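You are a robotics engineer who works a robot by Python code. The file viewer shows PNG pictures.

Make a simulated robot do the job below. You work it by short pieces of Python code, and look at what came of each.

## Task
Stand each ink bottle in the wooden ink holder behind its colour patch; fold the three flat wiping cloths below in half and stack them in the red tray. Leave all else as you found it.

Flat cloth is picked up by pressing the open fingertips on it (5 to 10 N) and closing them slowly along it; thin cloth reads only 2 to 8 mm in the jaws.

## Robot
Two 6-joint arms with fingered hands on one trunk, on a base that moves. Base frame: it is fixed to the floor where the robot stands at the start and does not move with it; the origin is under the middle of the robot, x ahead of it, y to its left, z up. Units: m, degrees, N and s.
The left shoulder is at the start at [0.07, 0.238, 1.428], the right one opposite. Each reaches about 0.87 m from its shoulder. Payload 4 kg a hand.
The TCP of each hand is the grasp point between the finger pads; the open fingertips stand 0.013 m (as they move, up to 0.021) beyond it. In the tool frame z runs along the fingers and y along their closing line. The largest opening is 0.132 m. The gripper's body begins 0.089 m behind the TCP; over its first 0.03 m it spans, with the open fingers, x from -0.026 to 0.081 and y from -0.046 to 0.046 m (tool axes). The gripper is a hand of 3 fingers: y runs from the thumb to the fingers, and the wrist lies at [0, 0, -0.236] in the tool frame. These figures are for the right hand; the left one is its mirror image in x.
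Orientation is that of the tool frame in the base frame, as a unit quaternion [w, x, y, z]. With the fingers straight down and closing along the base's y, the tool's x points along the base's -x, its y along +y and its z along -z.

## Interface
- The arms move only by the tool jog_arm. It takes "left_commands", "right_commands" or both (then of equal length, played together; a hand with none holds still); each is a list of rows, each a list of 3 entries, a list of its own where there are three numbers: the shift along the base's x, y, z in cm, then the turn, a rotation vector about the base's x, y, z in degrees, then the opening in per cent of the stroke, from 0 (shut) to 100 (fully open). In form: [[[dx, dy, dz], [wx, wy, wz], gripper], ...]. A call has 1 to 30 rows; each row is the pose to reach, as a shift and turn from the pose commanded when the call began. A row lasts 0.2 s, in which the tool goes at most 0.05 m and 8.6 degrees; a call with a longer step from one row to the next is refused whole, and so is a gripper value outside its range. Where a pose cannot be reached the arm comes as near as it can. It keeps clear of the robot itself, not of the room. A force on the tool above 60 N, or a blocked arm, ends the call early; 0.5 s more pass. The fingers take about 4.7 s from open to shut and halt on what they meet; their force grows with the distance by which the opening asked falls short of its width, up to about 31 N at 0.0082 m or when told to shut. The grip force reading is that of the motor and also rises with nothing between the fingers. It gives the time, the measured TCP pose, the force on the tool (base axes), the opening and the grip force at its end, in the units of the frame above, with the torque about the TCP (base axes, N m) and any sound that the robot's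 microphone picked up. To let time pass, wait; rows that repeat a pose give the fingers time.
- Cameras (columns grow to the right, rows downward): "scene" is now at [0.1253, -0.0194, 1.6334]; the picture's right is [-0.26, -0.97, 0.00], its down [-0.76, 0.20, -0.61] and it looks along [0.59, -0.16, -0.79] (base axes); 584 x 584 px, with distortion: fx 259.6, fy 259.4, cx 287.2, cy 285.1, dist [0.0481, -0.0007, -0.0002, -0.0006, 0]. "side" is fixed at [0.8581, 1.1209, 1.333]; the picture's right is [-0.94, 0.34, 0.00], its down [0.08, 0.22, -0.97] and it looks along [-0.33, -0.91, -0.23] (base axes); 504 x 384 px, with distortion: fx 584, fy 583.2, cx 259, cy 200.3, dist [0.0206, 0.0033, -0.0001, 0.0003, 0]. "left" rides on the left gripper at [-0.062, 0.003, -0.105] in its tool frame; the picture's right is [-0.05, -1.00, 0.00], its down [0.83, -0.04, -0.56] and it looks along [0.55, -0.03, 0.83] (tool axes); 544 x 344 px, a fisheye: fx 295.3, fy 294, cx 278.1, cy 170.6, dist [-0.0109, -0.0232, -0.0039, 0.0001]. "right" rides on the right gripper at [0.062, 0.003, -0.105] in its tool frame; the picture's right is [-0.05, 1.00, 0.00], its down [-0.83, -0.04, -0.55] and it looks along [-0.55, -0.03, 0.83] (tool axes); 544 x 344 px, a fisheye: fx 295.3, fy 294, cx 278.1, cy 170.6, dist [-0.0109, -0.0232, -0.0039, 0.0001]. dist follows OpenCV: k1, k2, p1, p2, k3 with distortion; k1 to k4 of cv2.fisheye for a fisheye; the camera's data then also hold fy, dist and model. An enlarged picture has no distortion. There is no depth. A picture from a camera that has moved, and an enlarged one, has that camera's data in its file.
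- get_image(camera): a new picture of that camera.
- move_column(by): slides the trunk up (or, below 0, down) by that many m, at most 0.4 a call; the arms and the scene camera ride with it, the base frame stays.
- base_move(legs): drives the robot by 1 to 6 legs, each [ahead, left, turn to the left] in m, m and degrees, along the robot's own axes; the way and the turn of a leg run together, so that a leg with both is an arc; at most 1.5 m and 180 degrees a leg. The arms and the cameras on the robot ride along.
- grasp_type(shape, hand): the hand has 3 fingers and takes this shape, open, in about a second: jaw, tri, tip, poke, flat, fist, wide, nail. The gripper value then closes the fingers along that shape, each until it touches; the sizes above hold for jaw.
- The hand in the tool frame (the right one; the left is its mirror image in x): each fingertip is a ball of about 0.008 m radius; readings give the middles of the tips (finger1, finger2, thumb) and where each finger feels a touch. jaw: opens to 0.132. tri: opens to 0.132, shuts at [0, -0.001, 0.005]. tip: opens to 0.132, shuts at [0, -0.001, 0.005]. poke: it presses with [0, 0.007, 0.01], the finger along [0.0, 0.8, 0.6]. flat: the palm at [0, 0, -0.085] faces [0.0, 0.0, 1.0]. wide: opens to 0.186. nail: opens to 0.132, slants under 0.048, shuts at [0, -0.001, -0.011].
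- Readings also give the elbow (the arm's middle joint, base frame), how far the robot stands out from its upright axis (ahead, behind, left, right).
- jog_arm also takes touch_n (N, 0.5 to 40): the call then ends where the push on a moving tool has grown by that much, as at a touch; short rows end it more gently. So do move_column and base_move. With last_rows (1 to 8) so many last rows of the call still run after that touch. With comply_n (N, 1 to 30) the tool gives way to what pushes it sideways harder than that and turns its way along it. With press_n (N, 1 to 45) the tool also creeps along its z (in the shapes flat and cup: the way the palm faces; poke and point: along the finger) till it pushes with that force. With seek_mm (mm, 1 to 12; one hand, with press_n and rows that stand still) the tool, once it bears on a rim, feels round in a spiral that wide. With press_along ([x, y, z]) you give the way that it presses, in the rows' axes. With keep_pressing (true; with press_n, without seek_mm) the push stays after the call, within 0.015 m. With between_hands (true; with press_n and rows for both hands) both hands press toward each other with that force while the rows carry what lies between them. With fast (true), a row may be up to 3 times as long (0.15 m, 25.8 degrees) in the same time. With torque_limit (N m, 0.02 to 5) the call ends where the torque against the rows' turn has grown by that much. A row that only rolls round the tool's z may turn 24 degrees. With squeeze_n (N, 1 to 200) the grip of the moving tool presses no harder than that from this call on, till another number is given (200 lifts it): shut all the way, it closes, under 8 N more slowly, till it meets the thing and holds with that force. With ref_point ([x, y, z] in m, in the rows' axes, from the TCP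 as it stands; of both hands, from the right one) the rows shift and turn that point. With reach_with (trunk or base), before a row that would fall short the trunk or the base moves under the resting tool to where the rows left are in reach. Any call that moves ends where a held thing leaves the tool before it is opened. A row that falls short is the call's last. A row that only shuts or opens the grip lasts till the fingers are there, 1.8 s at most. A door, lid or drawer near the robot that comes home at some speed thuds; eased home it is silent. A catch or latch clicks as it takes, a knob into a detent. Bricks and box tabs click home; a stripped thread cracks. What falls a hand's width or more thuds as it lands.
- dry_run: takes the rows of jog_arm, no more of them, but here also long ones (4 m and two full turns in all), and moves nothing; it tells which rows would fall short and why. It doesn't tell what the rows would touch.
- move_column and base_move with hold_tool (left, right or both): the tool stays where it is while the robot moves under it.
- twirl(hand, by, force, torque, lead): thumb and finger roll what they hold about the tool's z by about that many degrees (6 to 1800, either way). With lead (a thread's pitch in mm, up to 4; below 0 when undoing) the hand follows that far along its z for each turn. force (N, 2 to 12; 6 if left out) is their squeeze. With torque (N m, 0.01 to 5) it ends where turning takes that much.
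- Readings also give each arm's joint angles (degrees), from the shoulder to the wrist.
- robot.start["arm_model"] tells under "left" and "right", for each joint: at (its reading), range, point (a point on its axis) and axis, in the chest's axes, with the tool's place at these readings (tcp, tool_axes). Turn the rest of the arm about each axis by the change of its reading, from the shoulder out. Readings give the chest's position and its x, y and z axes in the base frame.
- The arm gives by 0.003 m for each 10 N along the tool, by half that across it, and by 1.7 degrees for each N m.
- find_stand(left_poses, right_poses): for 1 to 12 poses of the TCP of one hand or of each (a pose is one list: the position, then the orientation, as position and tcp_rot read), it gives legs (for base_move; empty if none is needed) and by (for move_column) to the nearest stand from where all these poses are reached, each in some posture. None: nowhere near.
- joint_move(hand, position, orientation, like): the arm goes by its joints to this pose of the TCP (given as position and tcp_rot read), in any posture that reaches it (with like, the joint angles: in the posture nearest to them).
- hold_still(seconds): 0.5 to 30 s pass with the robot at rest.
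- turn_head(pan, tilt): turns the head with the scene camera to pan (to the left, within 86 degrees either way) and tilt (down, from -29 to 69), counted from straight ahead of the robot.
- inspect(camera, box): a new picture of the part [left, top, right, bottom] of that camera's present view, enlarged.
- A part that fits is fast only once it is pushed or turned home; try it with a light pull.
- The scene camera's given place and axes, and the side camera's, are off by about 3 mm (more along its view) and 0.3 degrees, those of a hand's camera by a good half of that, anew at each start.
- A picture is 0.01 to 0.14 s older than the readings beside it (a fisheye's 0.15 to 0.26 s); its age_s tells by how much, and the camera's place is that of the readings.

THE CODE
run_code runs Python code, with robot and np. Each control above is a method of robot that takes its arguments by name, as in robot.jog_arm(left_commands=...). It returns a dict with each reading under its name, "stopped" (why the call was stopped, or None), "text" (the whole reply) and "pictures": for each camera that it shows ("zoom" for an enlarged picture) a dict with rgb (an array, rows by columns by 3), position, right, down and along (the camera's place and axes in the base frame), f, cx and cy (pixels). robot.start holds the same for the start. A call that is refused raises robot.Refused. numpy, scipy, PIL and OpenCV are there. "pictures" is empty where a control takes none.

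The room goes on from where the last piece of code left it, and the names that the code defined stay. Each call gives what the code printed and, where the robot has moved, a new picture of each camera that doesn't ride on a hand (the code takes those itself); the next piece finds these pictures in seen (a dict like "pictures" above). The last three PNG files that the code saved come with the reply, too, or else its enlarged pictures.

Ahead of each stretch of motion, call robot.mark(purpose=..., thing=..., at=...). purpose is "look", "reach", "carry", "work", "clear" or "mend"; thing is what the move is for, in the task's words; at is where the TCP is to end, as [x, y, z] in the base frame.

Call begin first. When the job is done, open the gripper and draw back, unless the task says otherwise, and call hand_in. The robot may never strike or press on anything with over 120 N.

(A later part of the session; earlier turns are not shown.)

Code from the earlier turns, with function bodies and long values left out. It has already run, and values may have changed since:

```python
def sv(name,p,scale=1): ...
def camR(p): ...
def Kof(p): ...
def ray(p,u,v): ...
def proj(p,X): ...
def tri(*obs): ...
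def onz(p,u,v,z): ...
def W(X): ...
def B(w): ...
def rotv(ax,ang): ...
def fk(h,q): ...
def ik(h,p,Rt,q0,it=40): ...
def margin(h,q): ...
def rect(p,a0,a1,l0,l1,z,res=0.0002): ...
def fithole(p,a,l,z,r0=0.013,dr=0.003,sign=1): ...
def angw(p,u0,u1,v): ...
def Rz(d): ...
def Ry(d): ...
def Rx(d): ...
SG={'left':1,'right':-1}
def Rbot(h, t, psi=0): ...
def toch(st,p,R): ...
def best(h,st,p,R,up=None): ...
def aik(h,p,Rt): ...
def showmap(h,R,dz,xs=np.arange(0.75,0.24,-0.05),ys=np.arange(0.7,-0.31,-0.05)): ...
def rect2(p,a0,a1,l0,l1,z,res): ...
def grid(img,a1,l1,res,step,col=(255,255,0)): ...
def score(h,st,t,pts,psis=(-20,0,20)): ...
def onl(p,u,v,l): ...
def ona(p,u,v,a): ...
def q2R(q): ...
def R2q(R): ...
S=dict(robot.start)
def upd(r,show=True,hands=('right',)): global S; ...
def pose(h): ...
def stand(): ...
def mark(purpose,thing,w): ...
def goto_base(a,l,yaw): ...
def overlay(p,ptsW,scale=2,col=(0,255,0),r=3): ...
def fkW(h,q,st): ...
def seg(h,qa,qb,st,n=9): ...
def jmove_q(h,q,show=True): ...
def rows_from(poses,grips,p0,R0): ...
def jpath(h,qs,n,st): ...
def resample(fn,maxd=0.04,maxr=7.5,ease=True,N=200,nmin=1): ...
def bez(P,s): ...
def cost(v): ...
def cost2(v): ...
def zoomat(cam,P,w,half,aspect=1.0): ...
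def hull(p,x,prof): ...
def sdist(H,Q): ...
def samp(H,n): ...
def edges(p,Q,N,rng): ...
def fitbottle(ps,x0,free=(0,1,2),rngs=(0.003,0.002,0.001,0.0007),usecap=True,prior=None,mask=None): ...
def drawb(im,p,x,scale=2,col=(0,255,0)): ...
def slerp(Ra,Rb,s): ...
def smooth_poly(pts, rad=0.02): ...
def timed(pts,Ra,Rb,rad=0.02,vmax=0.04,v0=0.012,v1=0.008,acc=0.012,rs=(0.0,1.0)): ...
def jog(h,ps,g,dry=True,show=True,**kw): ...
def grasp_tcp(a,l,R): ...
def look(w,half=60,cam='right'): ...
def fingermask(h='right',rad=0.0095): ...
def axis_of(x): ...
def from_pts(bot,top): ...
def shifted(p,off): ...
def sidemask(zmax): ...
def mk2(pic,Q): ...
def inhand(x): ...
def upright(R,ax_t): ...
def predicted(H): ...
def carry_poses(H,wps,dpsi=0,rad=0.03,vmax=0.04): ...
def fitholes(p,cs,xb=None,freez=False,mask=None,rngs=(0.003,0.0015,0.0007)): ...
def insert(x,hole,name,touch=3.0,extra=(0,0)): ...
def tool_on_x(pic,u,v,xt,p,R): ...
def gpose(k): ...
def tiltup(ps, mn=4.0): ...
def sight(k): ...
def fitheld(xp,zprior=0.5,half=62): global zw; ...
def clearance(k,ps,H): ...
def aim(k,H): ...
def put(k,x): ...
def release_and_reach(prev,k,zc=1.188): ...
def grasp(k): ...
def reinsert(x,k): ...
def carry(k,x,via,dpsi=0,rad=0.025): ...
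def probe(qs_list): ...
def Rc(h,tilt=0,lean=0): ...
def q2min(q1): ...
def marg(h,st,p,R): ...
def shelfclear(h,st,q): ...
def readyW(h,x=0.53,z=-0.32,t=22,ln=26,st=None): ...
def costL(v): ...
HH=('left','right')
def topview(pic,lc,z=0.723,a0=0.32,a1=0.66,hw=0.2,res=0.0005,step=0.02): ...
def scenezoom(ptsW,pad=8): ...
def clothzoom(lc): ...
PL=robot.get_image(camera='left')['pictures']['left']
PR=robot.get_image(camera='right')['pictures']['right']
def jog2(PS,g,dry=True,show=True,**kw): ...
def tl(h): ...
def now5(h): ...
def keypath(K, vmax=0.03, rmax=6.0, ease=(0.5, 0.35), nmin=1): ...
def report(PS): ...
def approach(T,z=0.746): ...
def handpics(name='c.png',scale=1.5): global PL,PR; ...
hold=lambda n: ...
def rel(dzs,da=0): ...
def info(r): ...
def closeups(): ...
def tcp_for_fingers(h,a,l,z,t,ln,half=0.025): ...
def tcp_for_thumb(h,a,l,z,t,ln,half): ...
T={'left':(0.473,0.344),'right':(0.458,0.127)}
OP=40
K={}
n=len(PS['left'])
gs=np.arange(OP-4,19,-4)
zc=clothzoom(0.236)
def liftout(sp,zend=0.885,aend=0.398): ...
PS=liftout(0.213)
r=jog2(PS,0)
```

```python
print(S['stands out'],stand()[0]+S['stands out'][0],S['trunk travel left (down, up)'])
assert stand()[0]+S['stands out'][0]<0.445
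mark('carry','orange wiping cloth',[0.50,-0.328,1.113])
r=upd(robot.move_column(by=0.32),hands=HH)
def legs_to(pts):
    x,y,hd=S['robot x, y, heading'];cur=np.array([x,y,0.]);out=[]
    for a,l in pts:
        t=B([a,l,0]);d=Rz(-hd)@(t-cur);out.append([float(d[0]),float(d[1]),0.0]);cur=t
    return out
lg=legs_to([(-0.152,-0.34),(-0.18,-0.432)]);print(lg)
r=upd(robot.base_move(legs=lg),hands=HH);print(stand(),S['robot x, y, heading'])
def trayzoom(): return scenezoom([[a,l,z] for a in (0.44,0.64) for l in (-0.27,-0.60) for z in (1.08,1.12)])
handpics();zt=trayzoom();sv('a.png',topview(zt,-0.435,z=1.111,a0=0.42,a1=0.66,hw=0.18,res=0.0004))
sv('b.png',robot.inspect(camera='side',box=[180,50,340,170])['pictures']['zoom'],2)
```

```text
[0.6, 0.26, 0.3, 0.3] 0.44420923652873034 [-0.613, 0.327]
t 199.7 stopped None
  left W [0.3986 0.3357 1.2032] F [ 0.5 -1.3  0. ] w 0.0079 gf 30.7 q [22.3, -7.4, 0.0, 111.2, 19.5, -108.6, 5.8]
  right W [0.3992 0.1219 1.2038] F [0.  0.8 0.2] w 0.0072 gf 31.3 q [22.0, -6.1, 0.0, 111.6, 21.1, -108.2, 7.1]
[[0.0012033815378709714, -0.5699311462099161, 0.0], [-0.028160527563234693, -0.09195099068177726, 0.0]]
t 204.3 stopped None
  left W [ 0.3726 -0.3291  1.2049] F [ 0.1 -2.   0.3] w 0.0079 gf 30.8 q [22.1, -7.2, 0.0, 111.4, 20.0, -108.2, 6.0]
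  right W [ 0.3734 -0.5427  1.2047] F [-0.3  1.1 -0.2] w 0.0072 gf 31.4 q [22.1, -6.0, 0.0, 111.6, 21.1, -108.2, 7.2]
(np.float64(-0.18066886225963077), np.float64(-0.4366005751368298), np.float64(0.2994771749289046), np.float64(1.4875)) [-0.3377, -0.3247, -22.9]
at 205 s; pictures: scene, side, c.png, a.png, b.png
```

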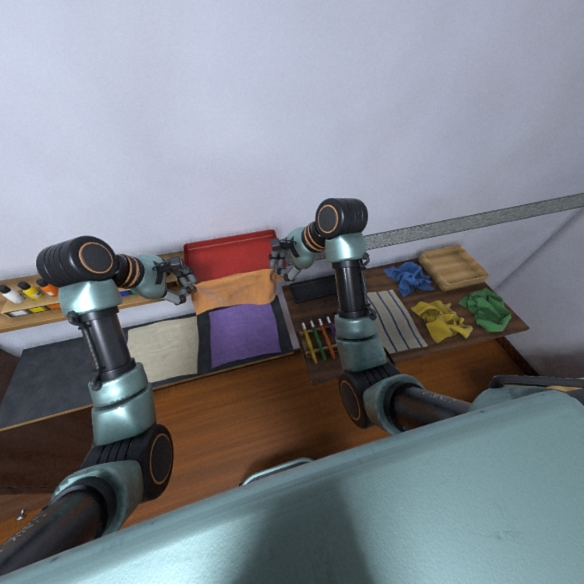

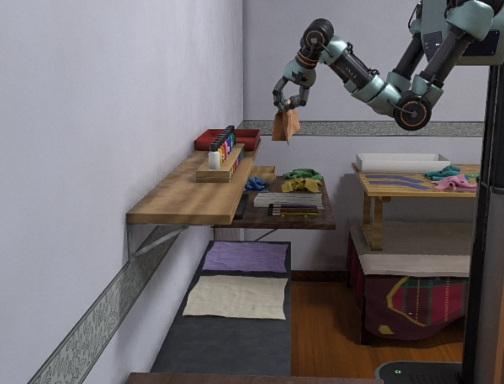

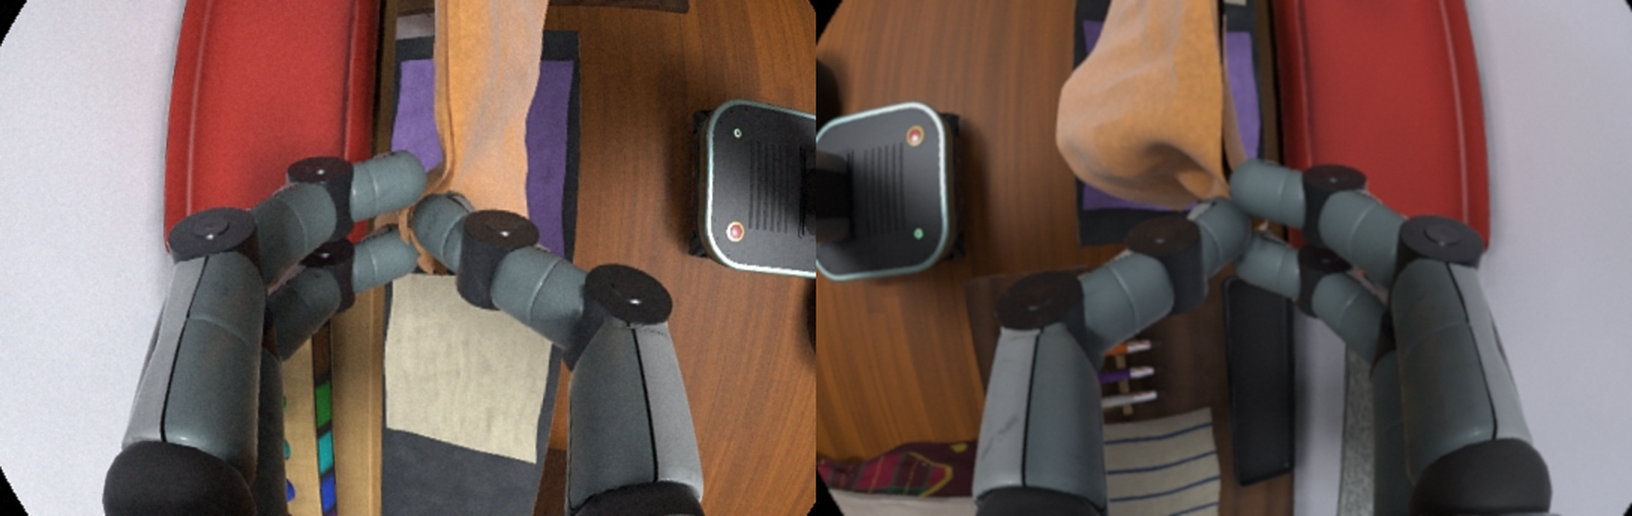

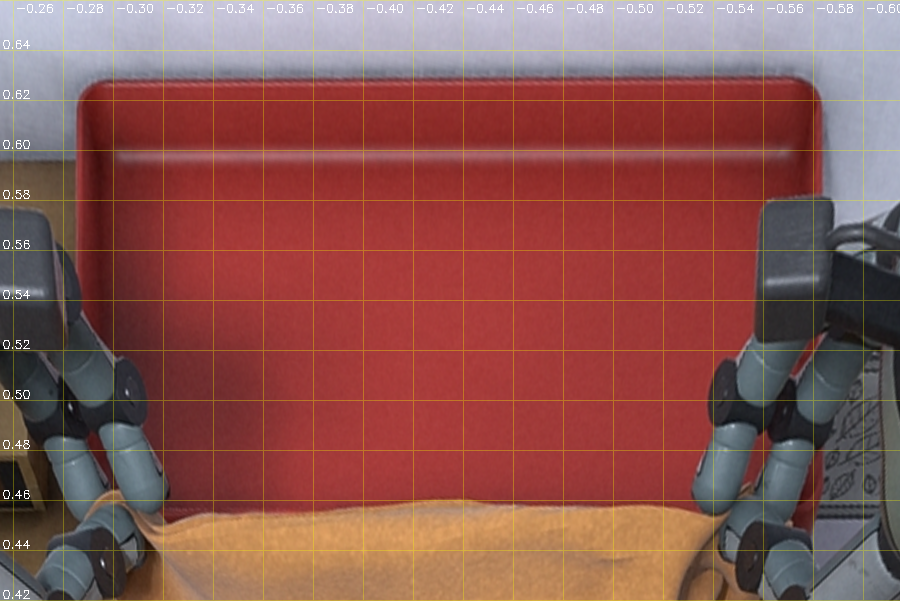

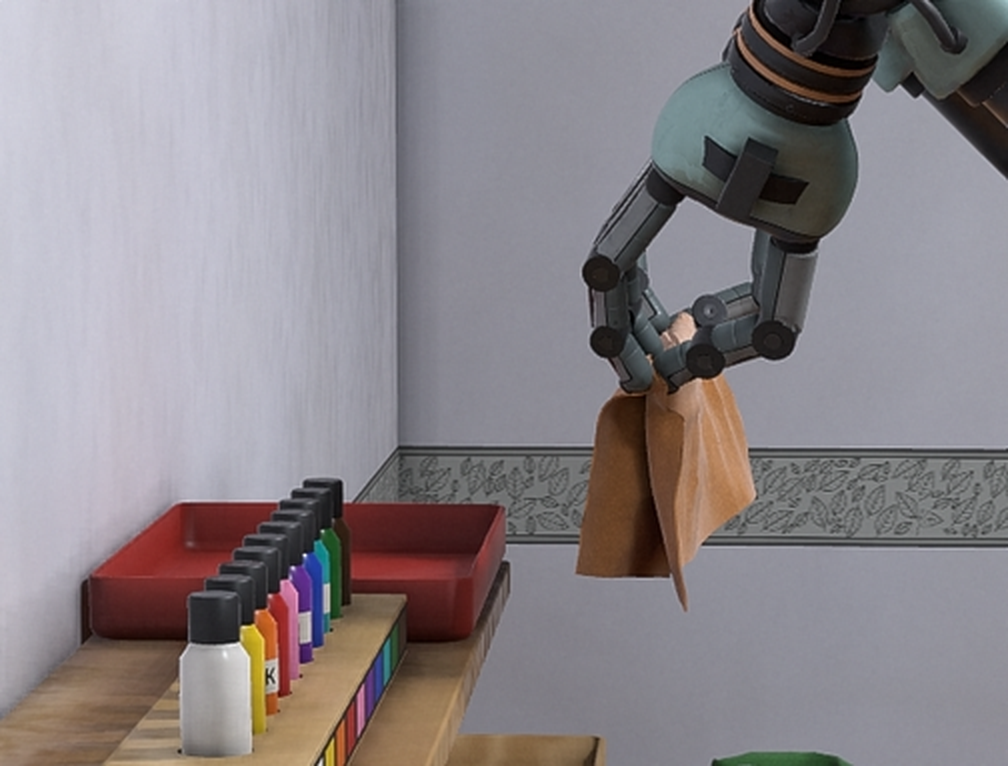

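```python
LT=-0.4345
def both(keys,sp,lc=LT,start=True):
    return {h:([now5(h)] if start else [])+[[a,lc+SG[h]*sp/2,z,t,ln] for a,z,t,ln in keys] for h in HH}
PS=keypath(both([(0.42,1.232,27,22),(0.50,1.240,31,11),(0.582,1.234,38,0)],0.2115),vmax=0.026,rmax=5);report(PS)
mark('carry','orange wiping cloth',[0.50,-0.328,1.113])
r=jog2(PS,0)
def sideview(name='b.png'):
    z=robot.inspect(camera='side',box=[175,65,295,165])['pictures']['zoom'];sv(name,z,2);return z
handpics();zsd=sideview();zt=scenezoom([[a,l,z] for a in (0.44,0.64) for l in (-0.27,-0.60) for z in (1.08,1.25)]);sv('a.png',zt,2)
```

```text
left margin [6, 6, 6, 5, 3, 3, 3, 3, 4, 4] shelf mm [111, 113, 113, 114, 116, 117, 116, 115, 112, 111]
right margin [7, 7, 6, 5, 4, 3, 3, 3, 4, 4] shelf mm [111, 113, 113, 114, 116, 117, 116, 115, 112, 111]
t 208.3 stopped None
  left W [ 0.5834 -0.3254  1.2333] F [ 0.4 -1.   0.1] w 0.0077 gf 31.1 q [49.5, -16.1, 0.0, 65.9, -15.5, -78.2, 6.3]
  right W [ 0.5825 -0.5368  1.2337] F [-0.4  0.8  0.2] w 0.0053 gf 31.1 q [48.9, -16.0, 0.0, 67.0, -16.2, -78.6, 6.2]
    left err mm [ 1.4  3.3 -0.7] deg [-0.3  0.2 -0.2] rows 10
    right err mm [ 0.5  3.5 -0.3] deg [-0.1  0.1  0.3] rows 10
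at 209 s; pictures: scene, side, c.png, b.png, a.png
```

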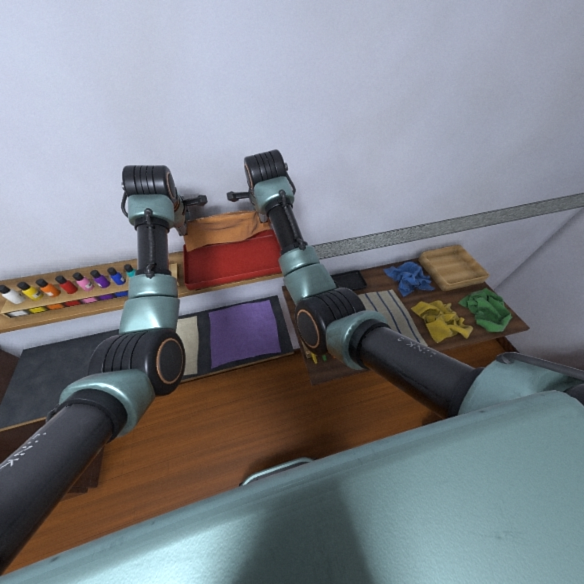

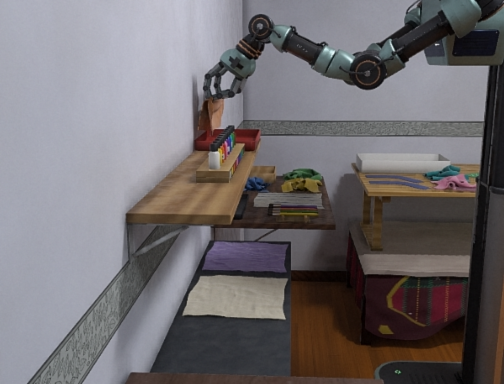

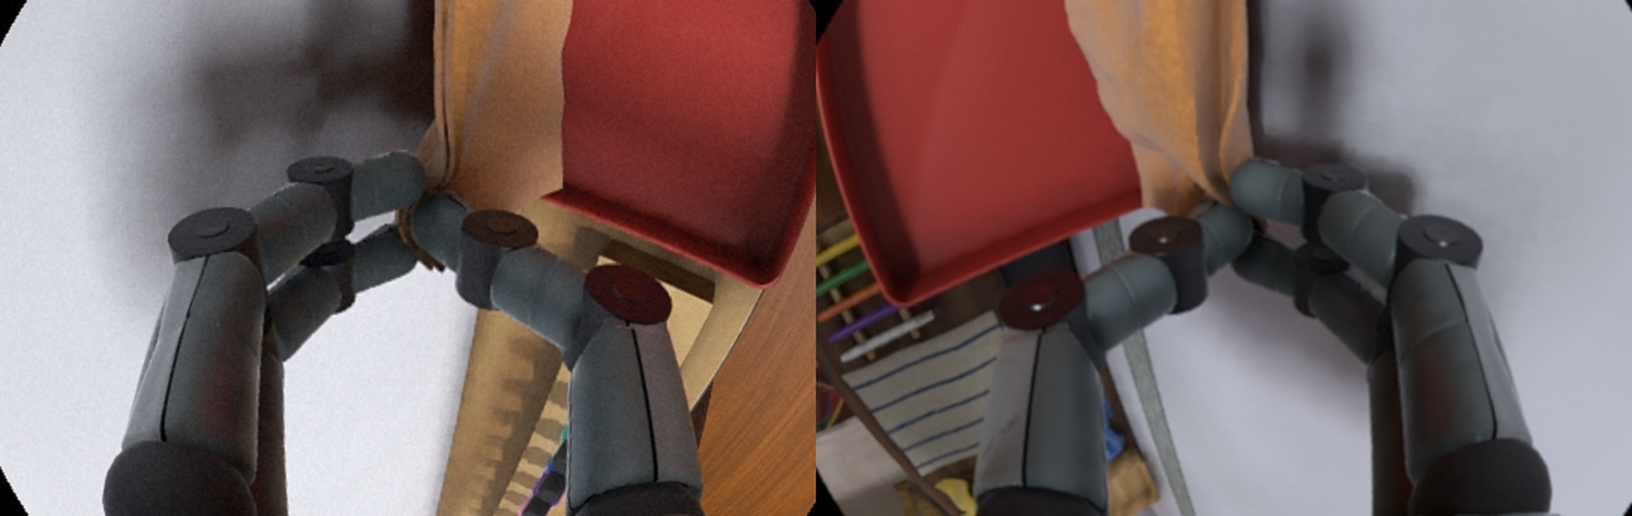

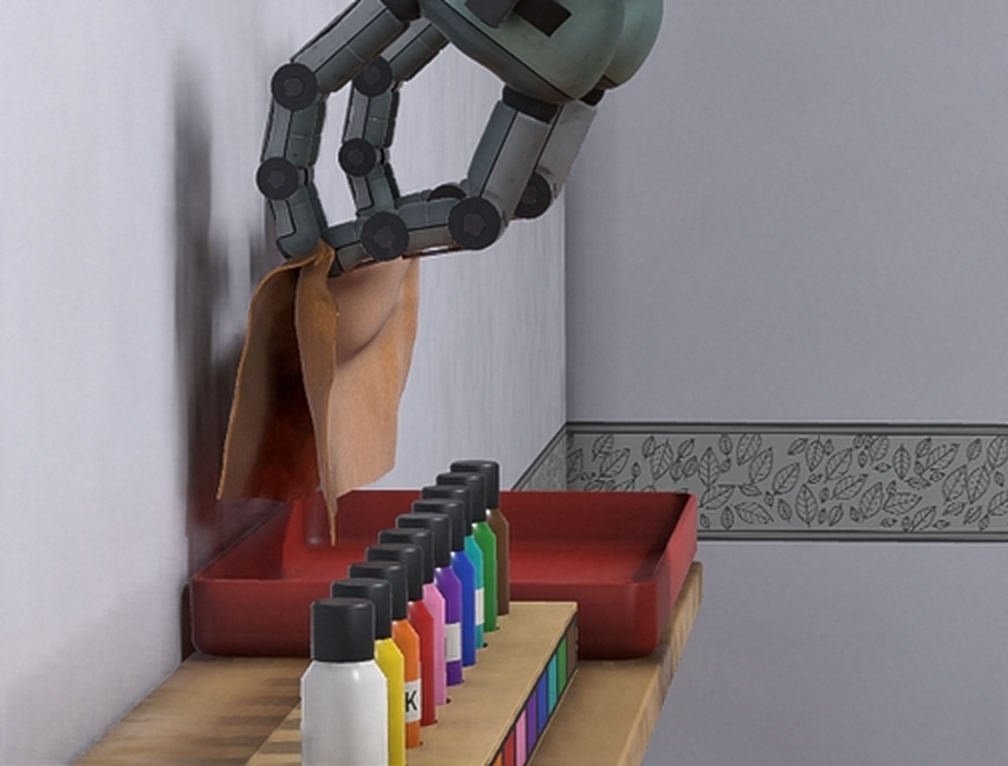

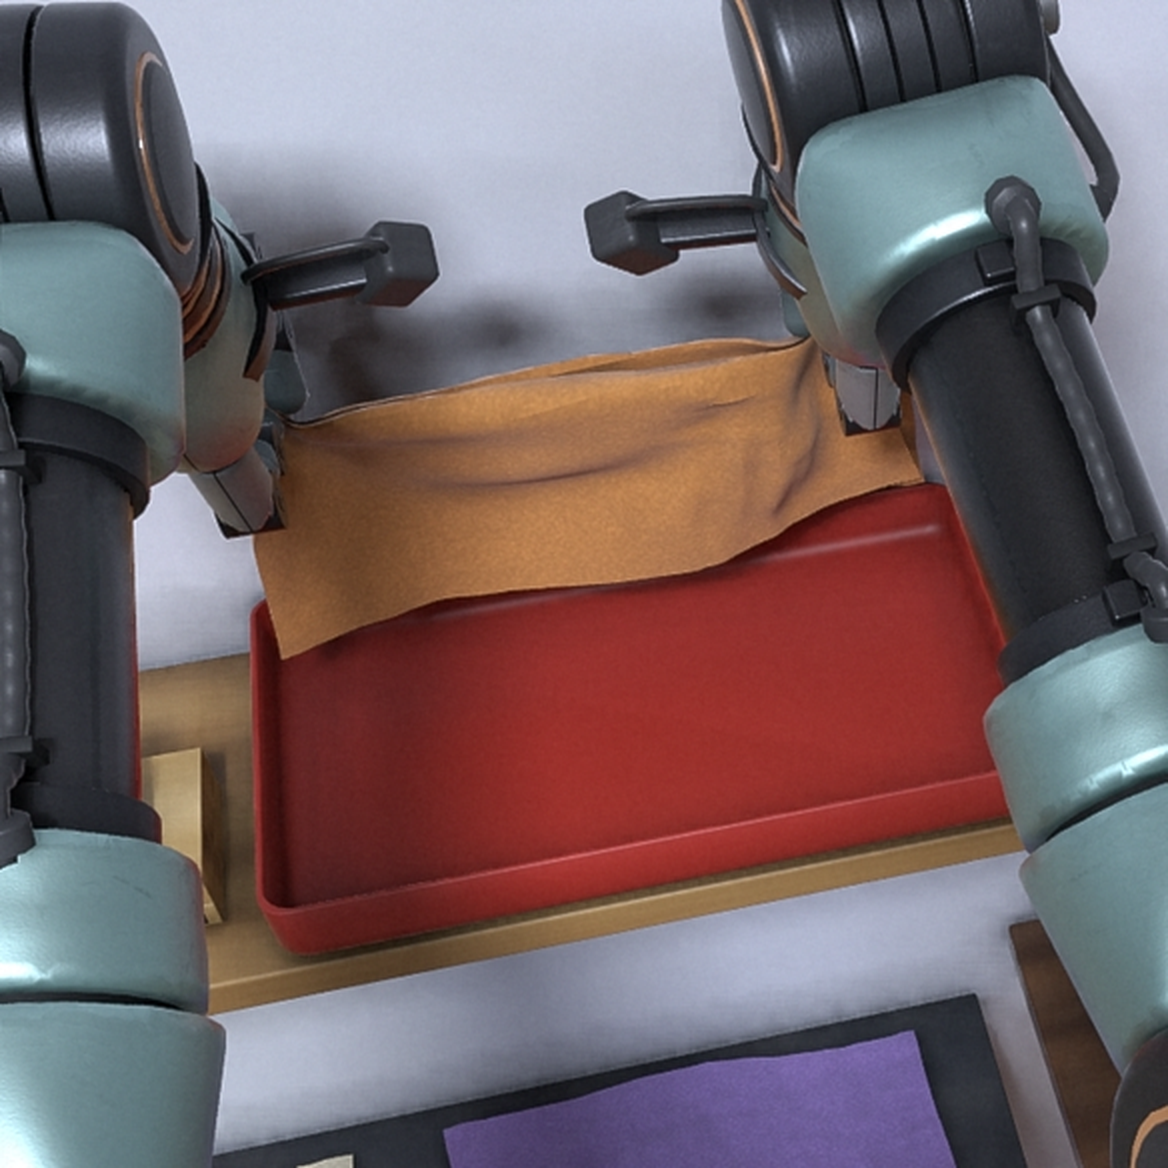

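```python
X,e=tri((zt,281/2,660/2),(zsd,333/2,545/2));print('near-left',W(X),e)
for z in (1.115,1.125,1.135): print('near-right at z',z,W(onz(zt,924/2,483/2,z)),W(onz(PR,(1143-816)/1.5,207/1.5,z)))
print('far-left',onl(zsd,218/2,498/2,-0.30))
print('tray rim',[W(onz(zt,u/2,v/2,1.111)) for u,v in ((256,700),(262,895),(600,856),(985,610))])
keys=[(0.587,1.215,38,0),(0.597,1.200,38,0),(0.594,1.191,37,0),(0.577,1.181,34,0),(0.548,1.155,26,0),(0.522,1.128,17,0),(0.503,1.109,12,0)]
PS=keypath(both(keys,0.2105),vmax=0.011,rmax=4);report(PS);print(len(PS['left']))
```

```text
near-left [ 0.5748 -0.3005  1.1234] [0.0007, 0.0007]
near-right at z 1.115 [ 0.6238 -0.5713  1.115 ] [ 0.6091 -0.5828  1.115 ]
near-right at z 1.125 [ 0.6121 -0.5692  1.125 ] [ 0.6047 -0.5775  1.125 ]
near-right at z 1.135 [ 0.6003 -0.5671  1.135 ] [ 0.6004 -0.5722  1.135 ]
far-left [ 0.6183 -0.3     1.1414]
tray rim [array([ 0.5672, -0.2871,  1.111 ]), array([ 0.4649, -0.2874,  1.111 ]), array([ 0.4523, -0.4098,  1.111 ]), array([ 0.5443, -0.5794,  1.111 ])]
left margin [3, 3, 4, 5, 5, 4, 3, 3, 3, 3, 4, 5, 5, 6, 6, 6, 6] shelf mm [105, 95, 86, 77, 67, 61, 56, 49, 41, 34, 26, 18, 10, 2, -6, -11, -12]
right margin [4, 5, 6, 7, 7, 6, 5, 5, 5, 5, 5, 6, 7, 7, 7, 7, 7] shelf mm [105, 95, 86, 77, 67, 61, 56, 49, 41, 34, 26, 18, 10, 2, -5, -11, -12]
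17
at 209 s; pictures: none, as the robot has not moved
```

```python
keys=[(0.587,1.215,38,0),(0.598,1.197,38,0),(0.597,1.186,37,0),(0.581,1.175,34,0),(0.552,1.150,26,0),(0.526,1.124,17,0),(0.508,1.108,13,0)]
PS=keypath(both(keys,0.2105,lc=-0.4312),vmax=0.011,rmax=4)
mark('work','orange wiping cloth',[0.508,-0.326,1.108])
r=jog2(PS,0);info(r)
handpics();zsd=sideview();zt=trayzoom();sv('a.png',zt,2)
```

```text
t 213.1 stopped None
  left W [ 0.5074 -0.3263  1.1082] F [ 0.5 -1.1  0.4] w 0.0077 gf 31.8 q [48.4, -14.6, 0.0, 52.9, -12.0, -88.6, 8.6]
  right W [ 0.5083 -0.5374  1.1081] F [0.1 0.8 0. ] w 0.005 gf 30.6 q [48.1, -14.2, 0.0, 53.5, -12.0, -88.9, 9.0]
    left err mm [-0.6 -0.3  0.2] deg [ 0.1 -0.3  0.1] rows 17
    right err mm [ 0.3 -1.   0.1] deg [-0.2 -0.3 -0.4] rows 17
['left_fingertips: [[-0.0123, 0.0076, 0.0034], [0.0131, 0.0068, 0.0021], [-0.0002, -0.0063, 0.0015]]', 'right_fingertips: [[0.0113, 0.006, 0.0028], [-0.0121, 0.004, 0.0035], [-0.0001, -0.005, 0.0007]]']
at 213 s; pictures: scene, side, c.png, b.png, a.png
```

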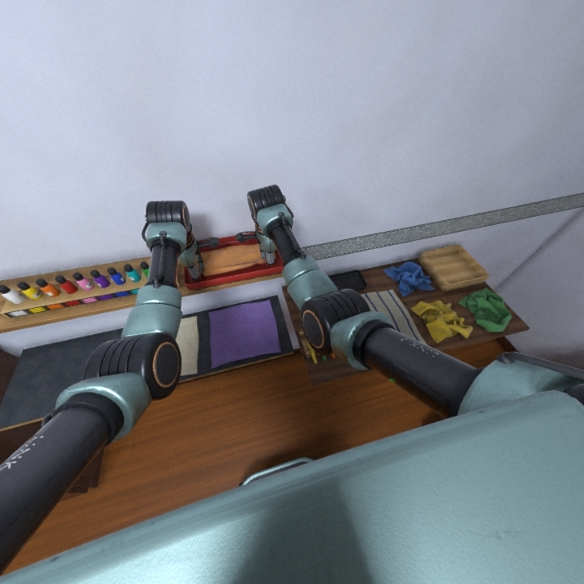

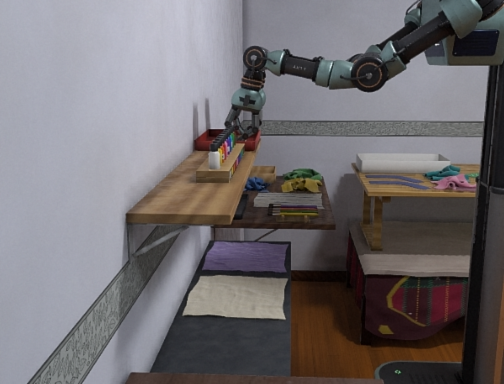

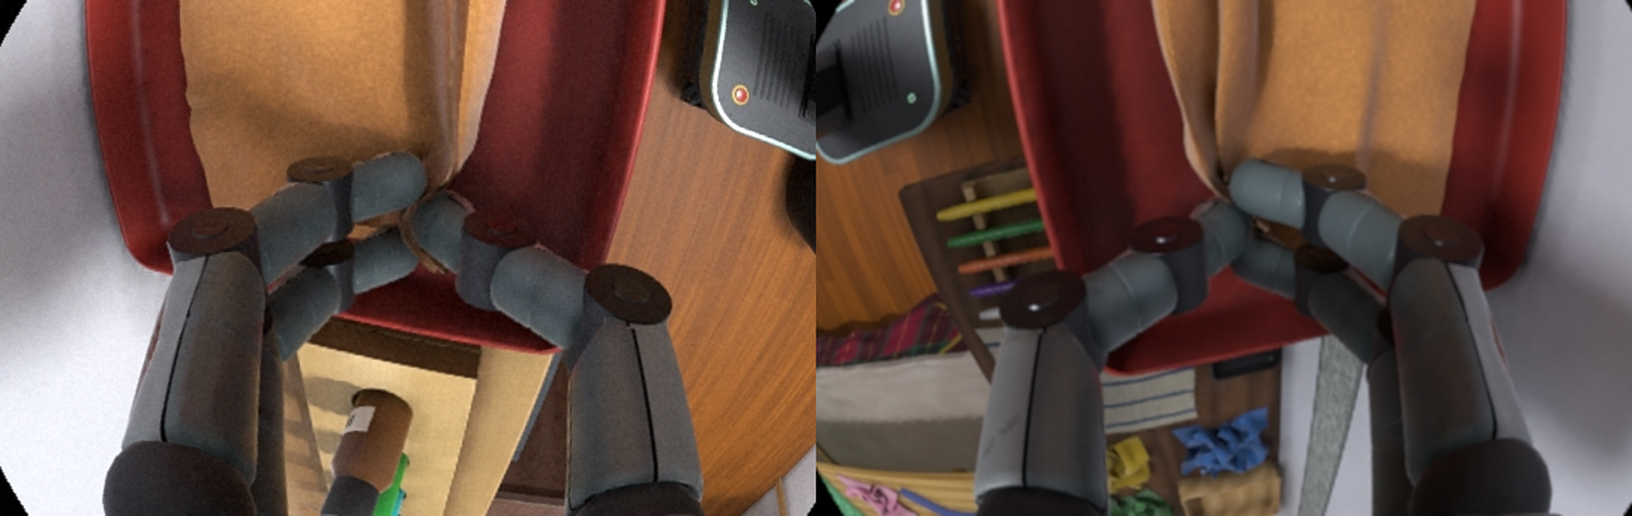

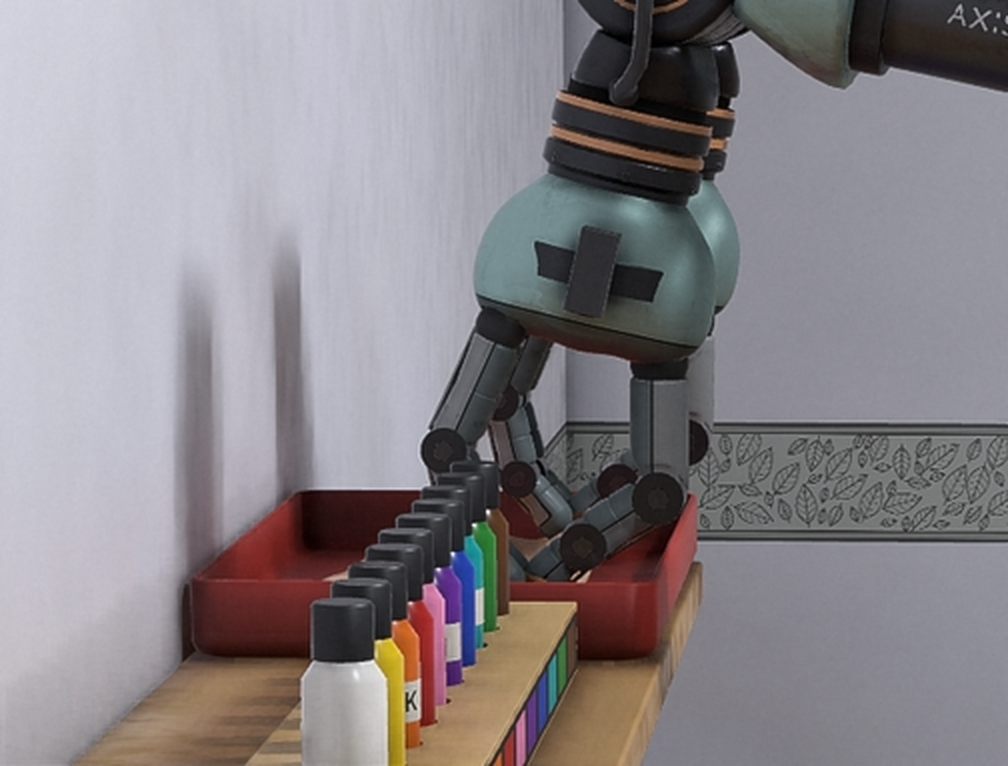

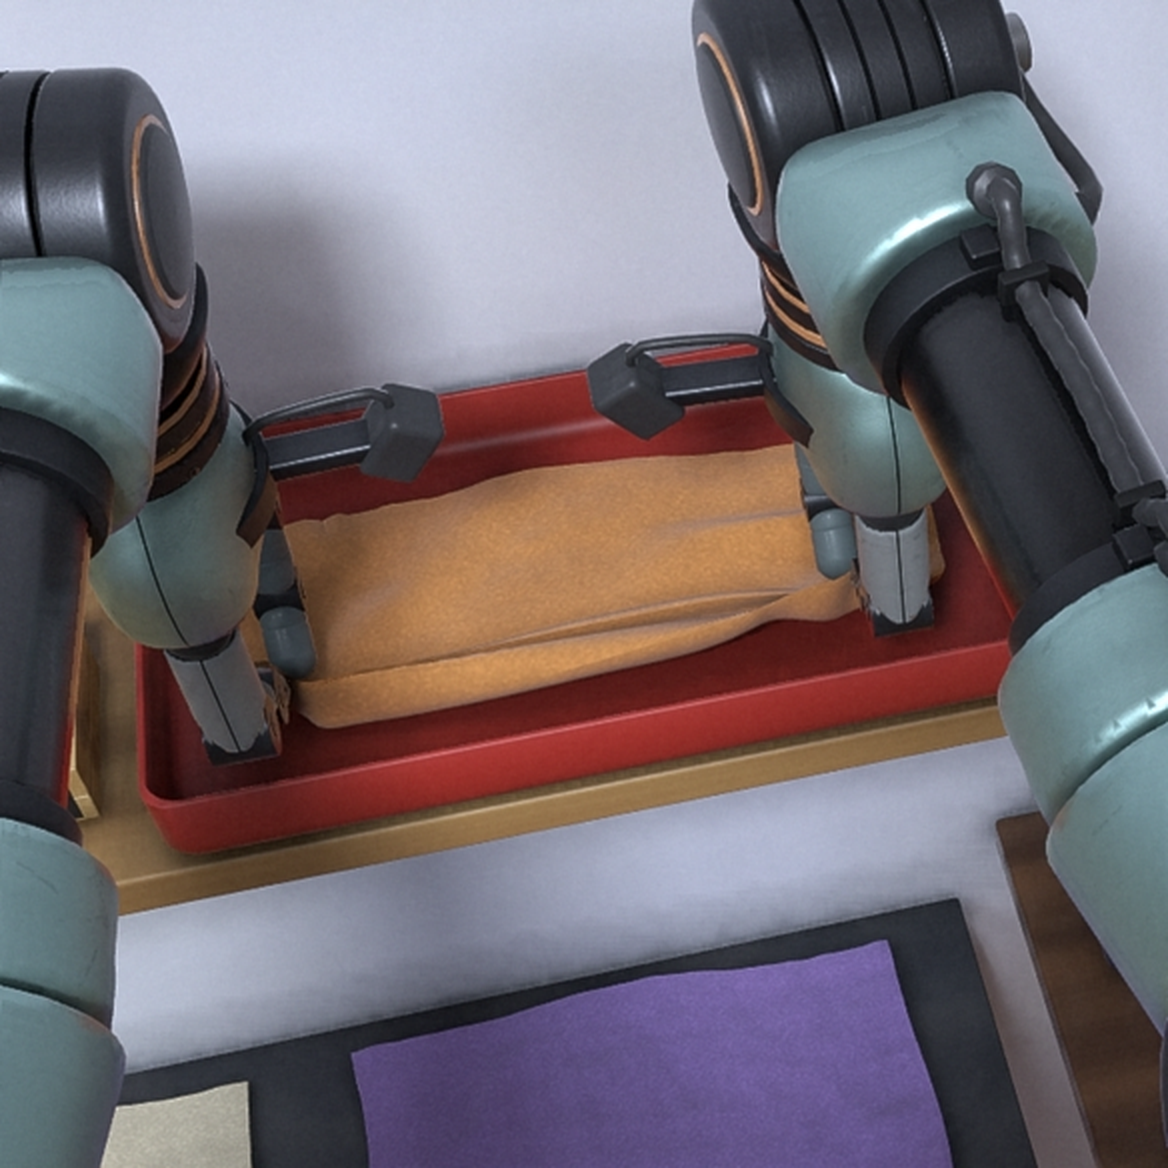

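```python
def traytop(pic,z=1.087,res=0.0004): return topview(pic,-0.435,z=z,a0=0.43,a1=0.66,hw=0.17,res=res)
sv('a.png',np.vstack([traytop(zt),np.where(traytop(PL).sum(2,keepdims=True)>250,traytop(PL),traytop(PR))]))
zl=robot.inspect(camera='left',box=[60,0,420,260])['pictures']['zoom'];zr=robot.inspect(camera='right',box=[130,0,490,260])['pictures']['zoom']
sv('b.png',np.hstack([zl['rgb'],zr['rgb']]),1.5)
```

```text
at 213 s; pictures: a.png, b.png
```

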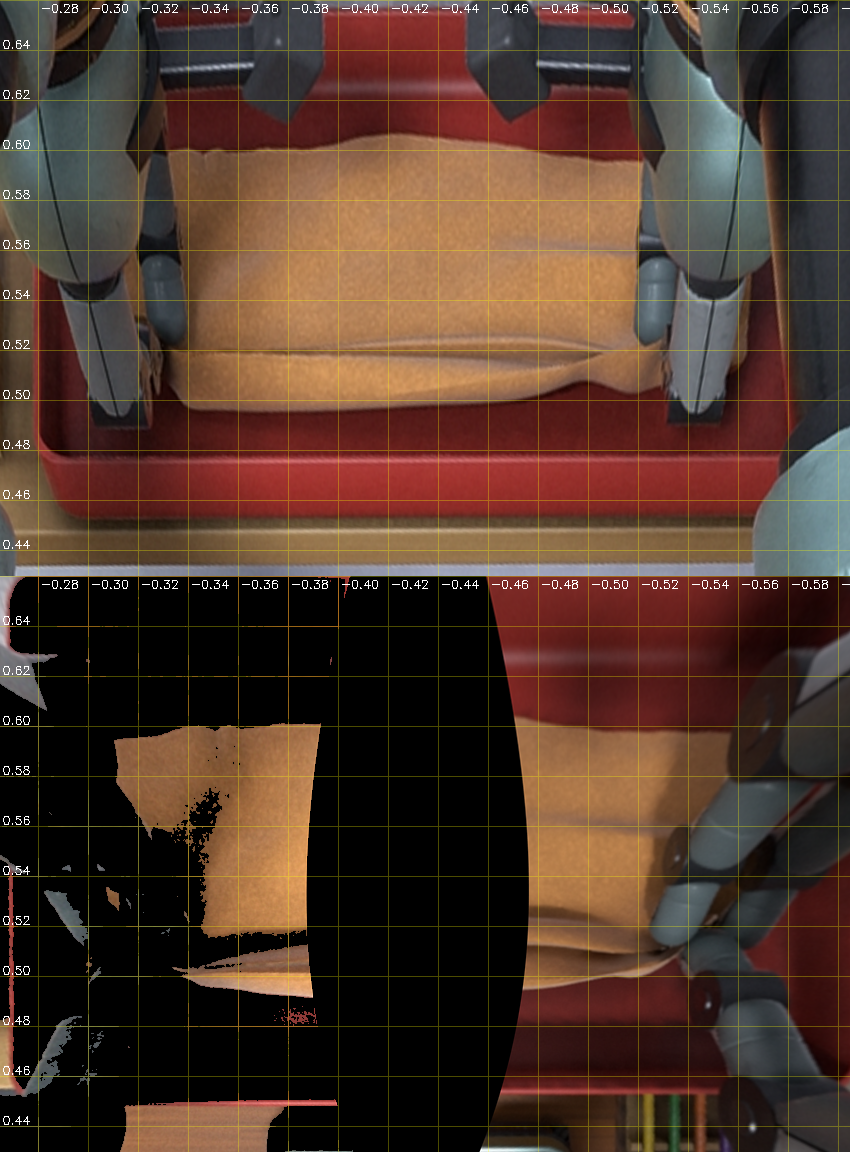

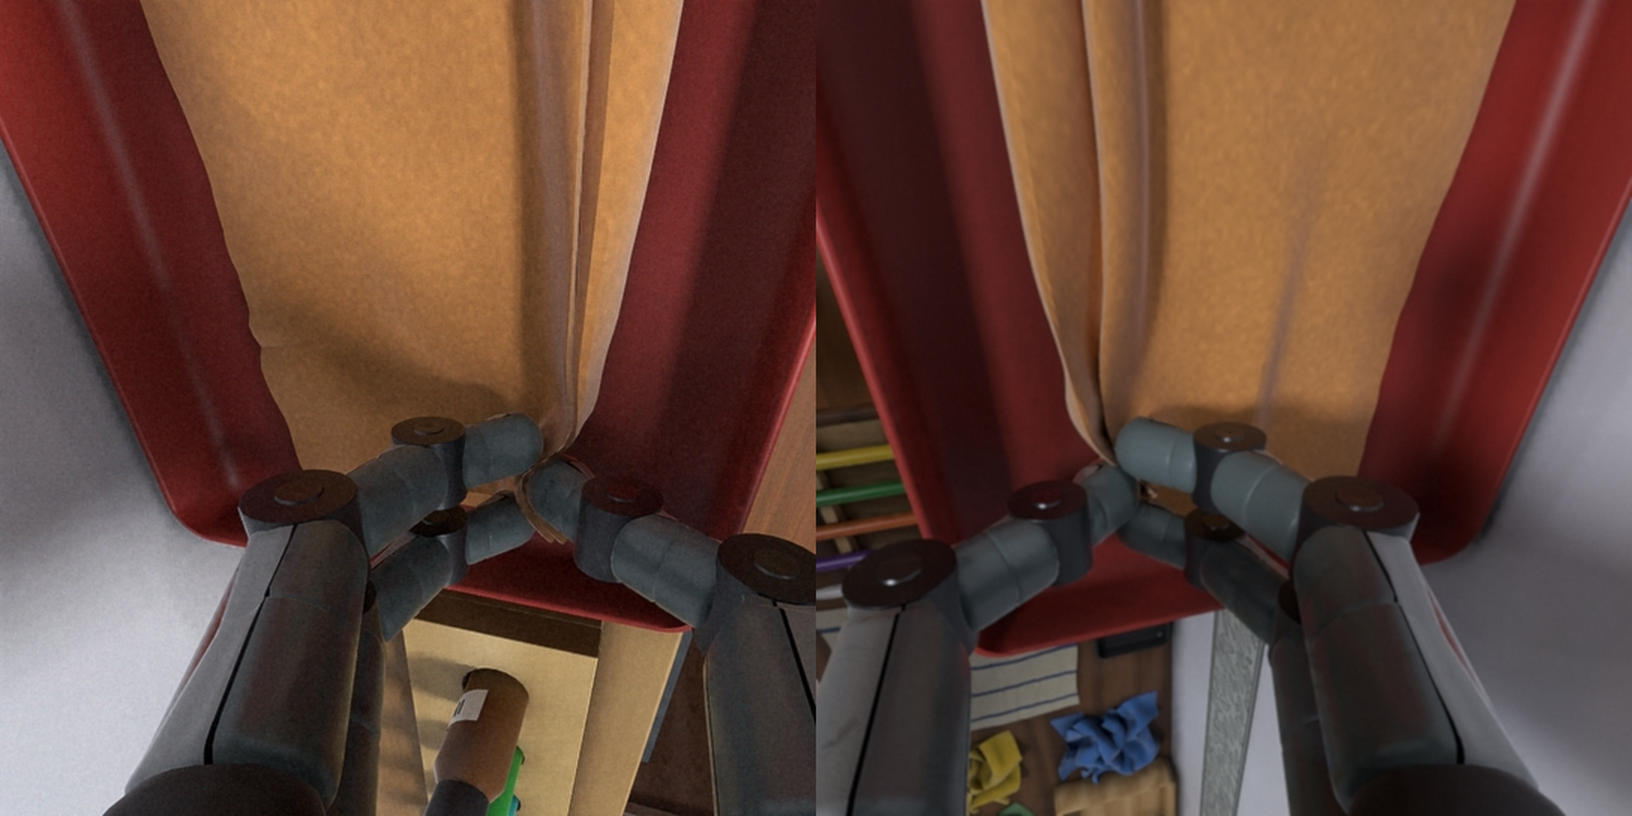

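```python
PS=keypath(both([(0.496,1.108,9,0)],0.2108,lc=-0.4318),vmax=0.005,rmax=3)
r=jog2(PS,0,show=False)
mark('clear','orange wiping cloth',[0.45,-0.326,1.19])
PS={h:[(pose(h)[0]+[0,0,dz],pose(h)[1]) for dz in (0.001,0.002,0.003,0.004)] for h in HH}
r=jog2(PS,[8,12,16,18],dry=False);info(r)
handpics()
PS=keypath(both([(0.494,1.135,9,0),(0.478,1.17,13,7)],0.214,lc=-0.4318),vmax=0.016,rmax=5);report(PS)
r=jog2(PS,20)
zt=trayzoom();sv('a.png',zt,2);handpics('b.png')
```

```text
t 216.4 stopped None
  left W [ 0.496  -0.3268  1.1116] F [ 0.3 -0.2  0.3] w 0.0214 gf 0.0 q [50.6, -14.5, 0.0, 50.2, -11.1, -92.7, 8.9]
  right W [ 0.4956 -0.5368  1.1114] F [-0.2  0.2  0.1] w 0.0221 gf 0.1 q [49.9, -13.8, 0.0, 51.5, -10.2, -93.4, 8.9]
    left err mm [-0.6 -0.2 -1.1] deg [-0.1 -0.1 -0. ] rows 4
    right err mm [-0.2  0.1 -0.5] deg [0. 0. 0.] rows 4
['left_fingertips: [[-0.0113, 0.0187, 0.0062], [0.0119, 0.0195, 0.0054], [0.0003, -0.0208, 0.005]]', 'right_fingertips: [[0.0117, 0.0191, 0.0056], [-0.0121, 0.0186, 0.0067], [-0.0001, -0.0214, 0.0035]]']
left margin [8, 8, 7, 7, 6, 6] shelf mm [-5, 8, 21, 33, 43, 47]
right margin [9, 8, 8, 7, 7, 7] shelf mm [-5, 9, 21, 34, 43, 47]
t 218.1 stopped None
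  left W [ 0.4776 -0.3243  1.1707] F [ 0.4 -0.6  0.3] w 0.0235 gf 0.0 q [44.6, -13.4, 0.0, 71.5, -4.5, -102.9, 5.5]
  right W [ 0.4776 -0.5388  1.1707] F [-0.1  0.3  0.3] w 0.025 gf 0.0 q [44.3, -13.0, 0.0, 72.3, -4.5, -103.2, 5.7]
    left err mm [-0.4  0.5  0.7] deg [ 0.1  0.1 -0.1] rows 6
    right err mm [-0.4 -0.   0.7] deg [-0.2 -0.1  0.3] rows 6
at 218 s; pictures: scene, side, c.png, a.png, b.png
```

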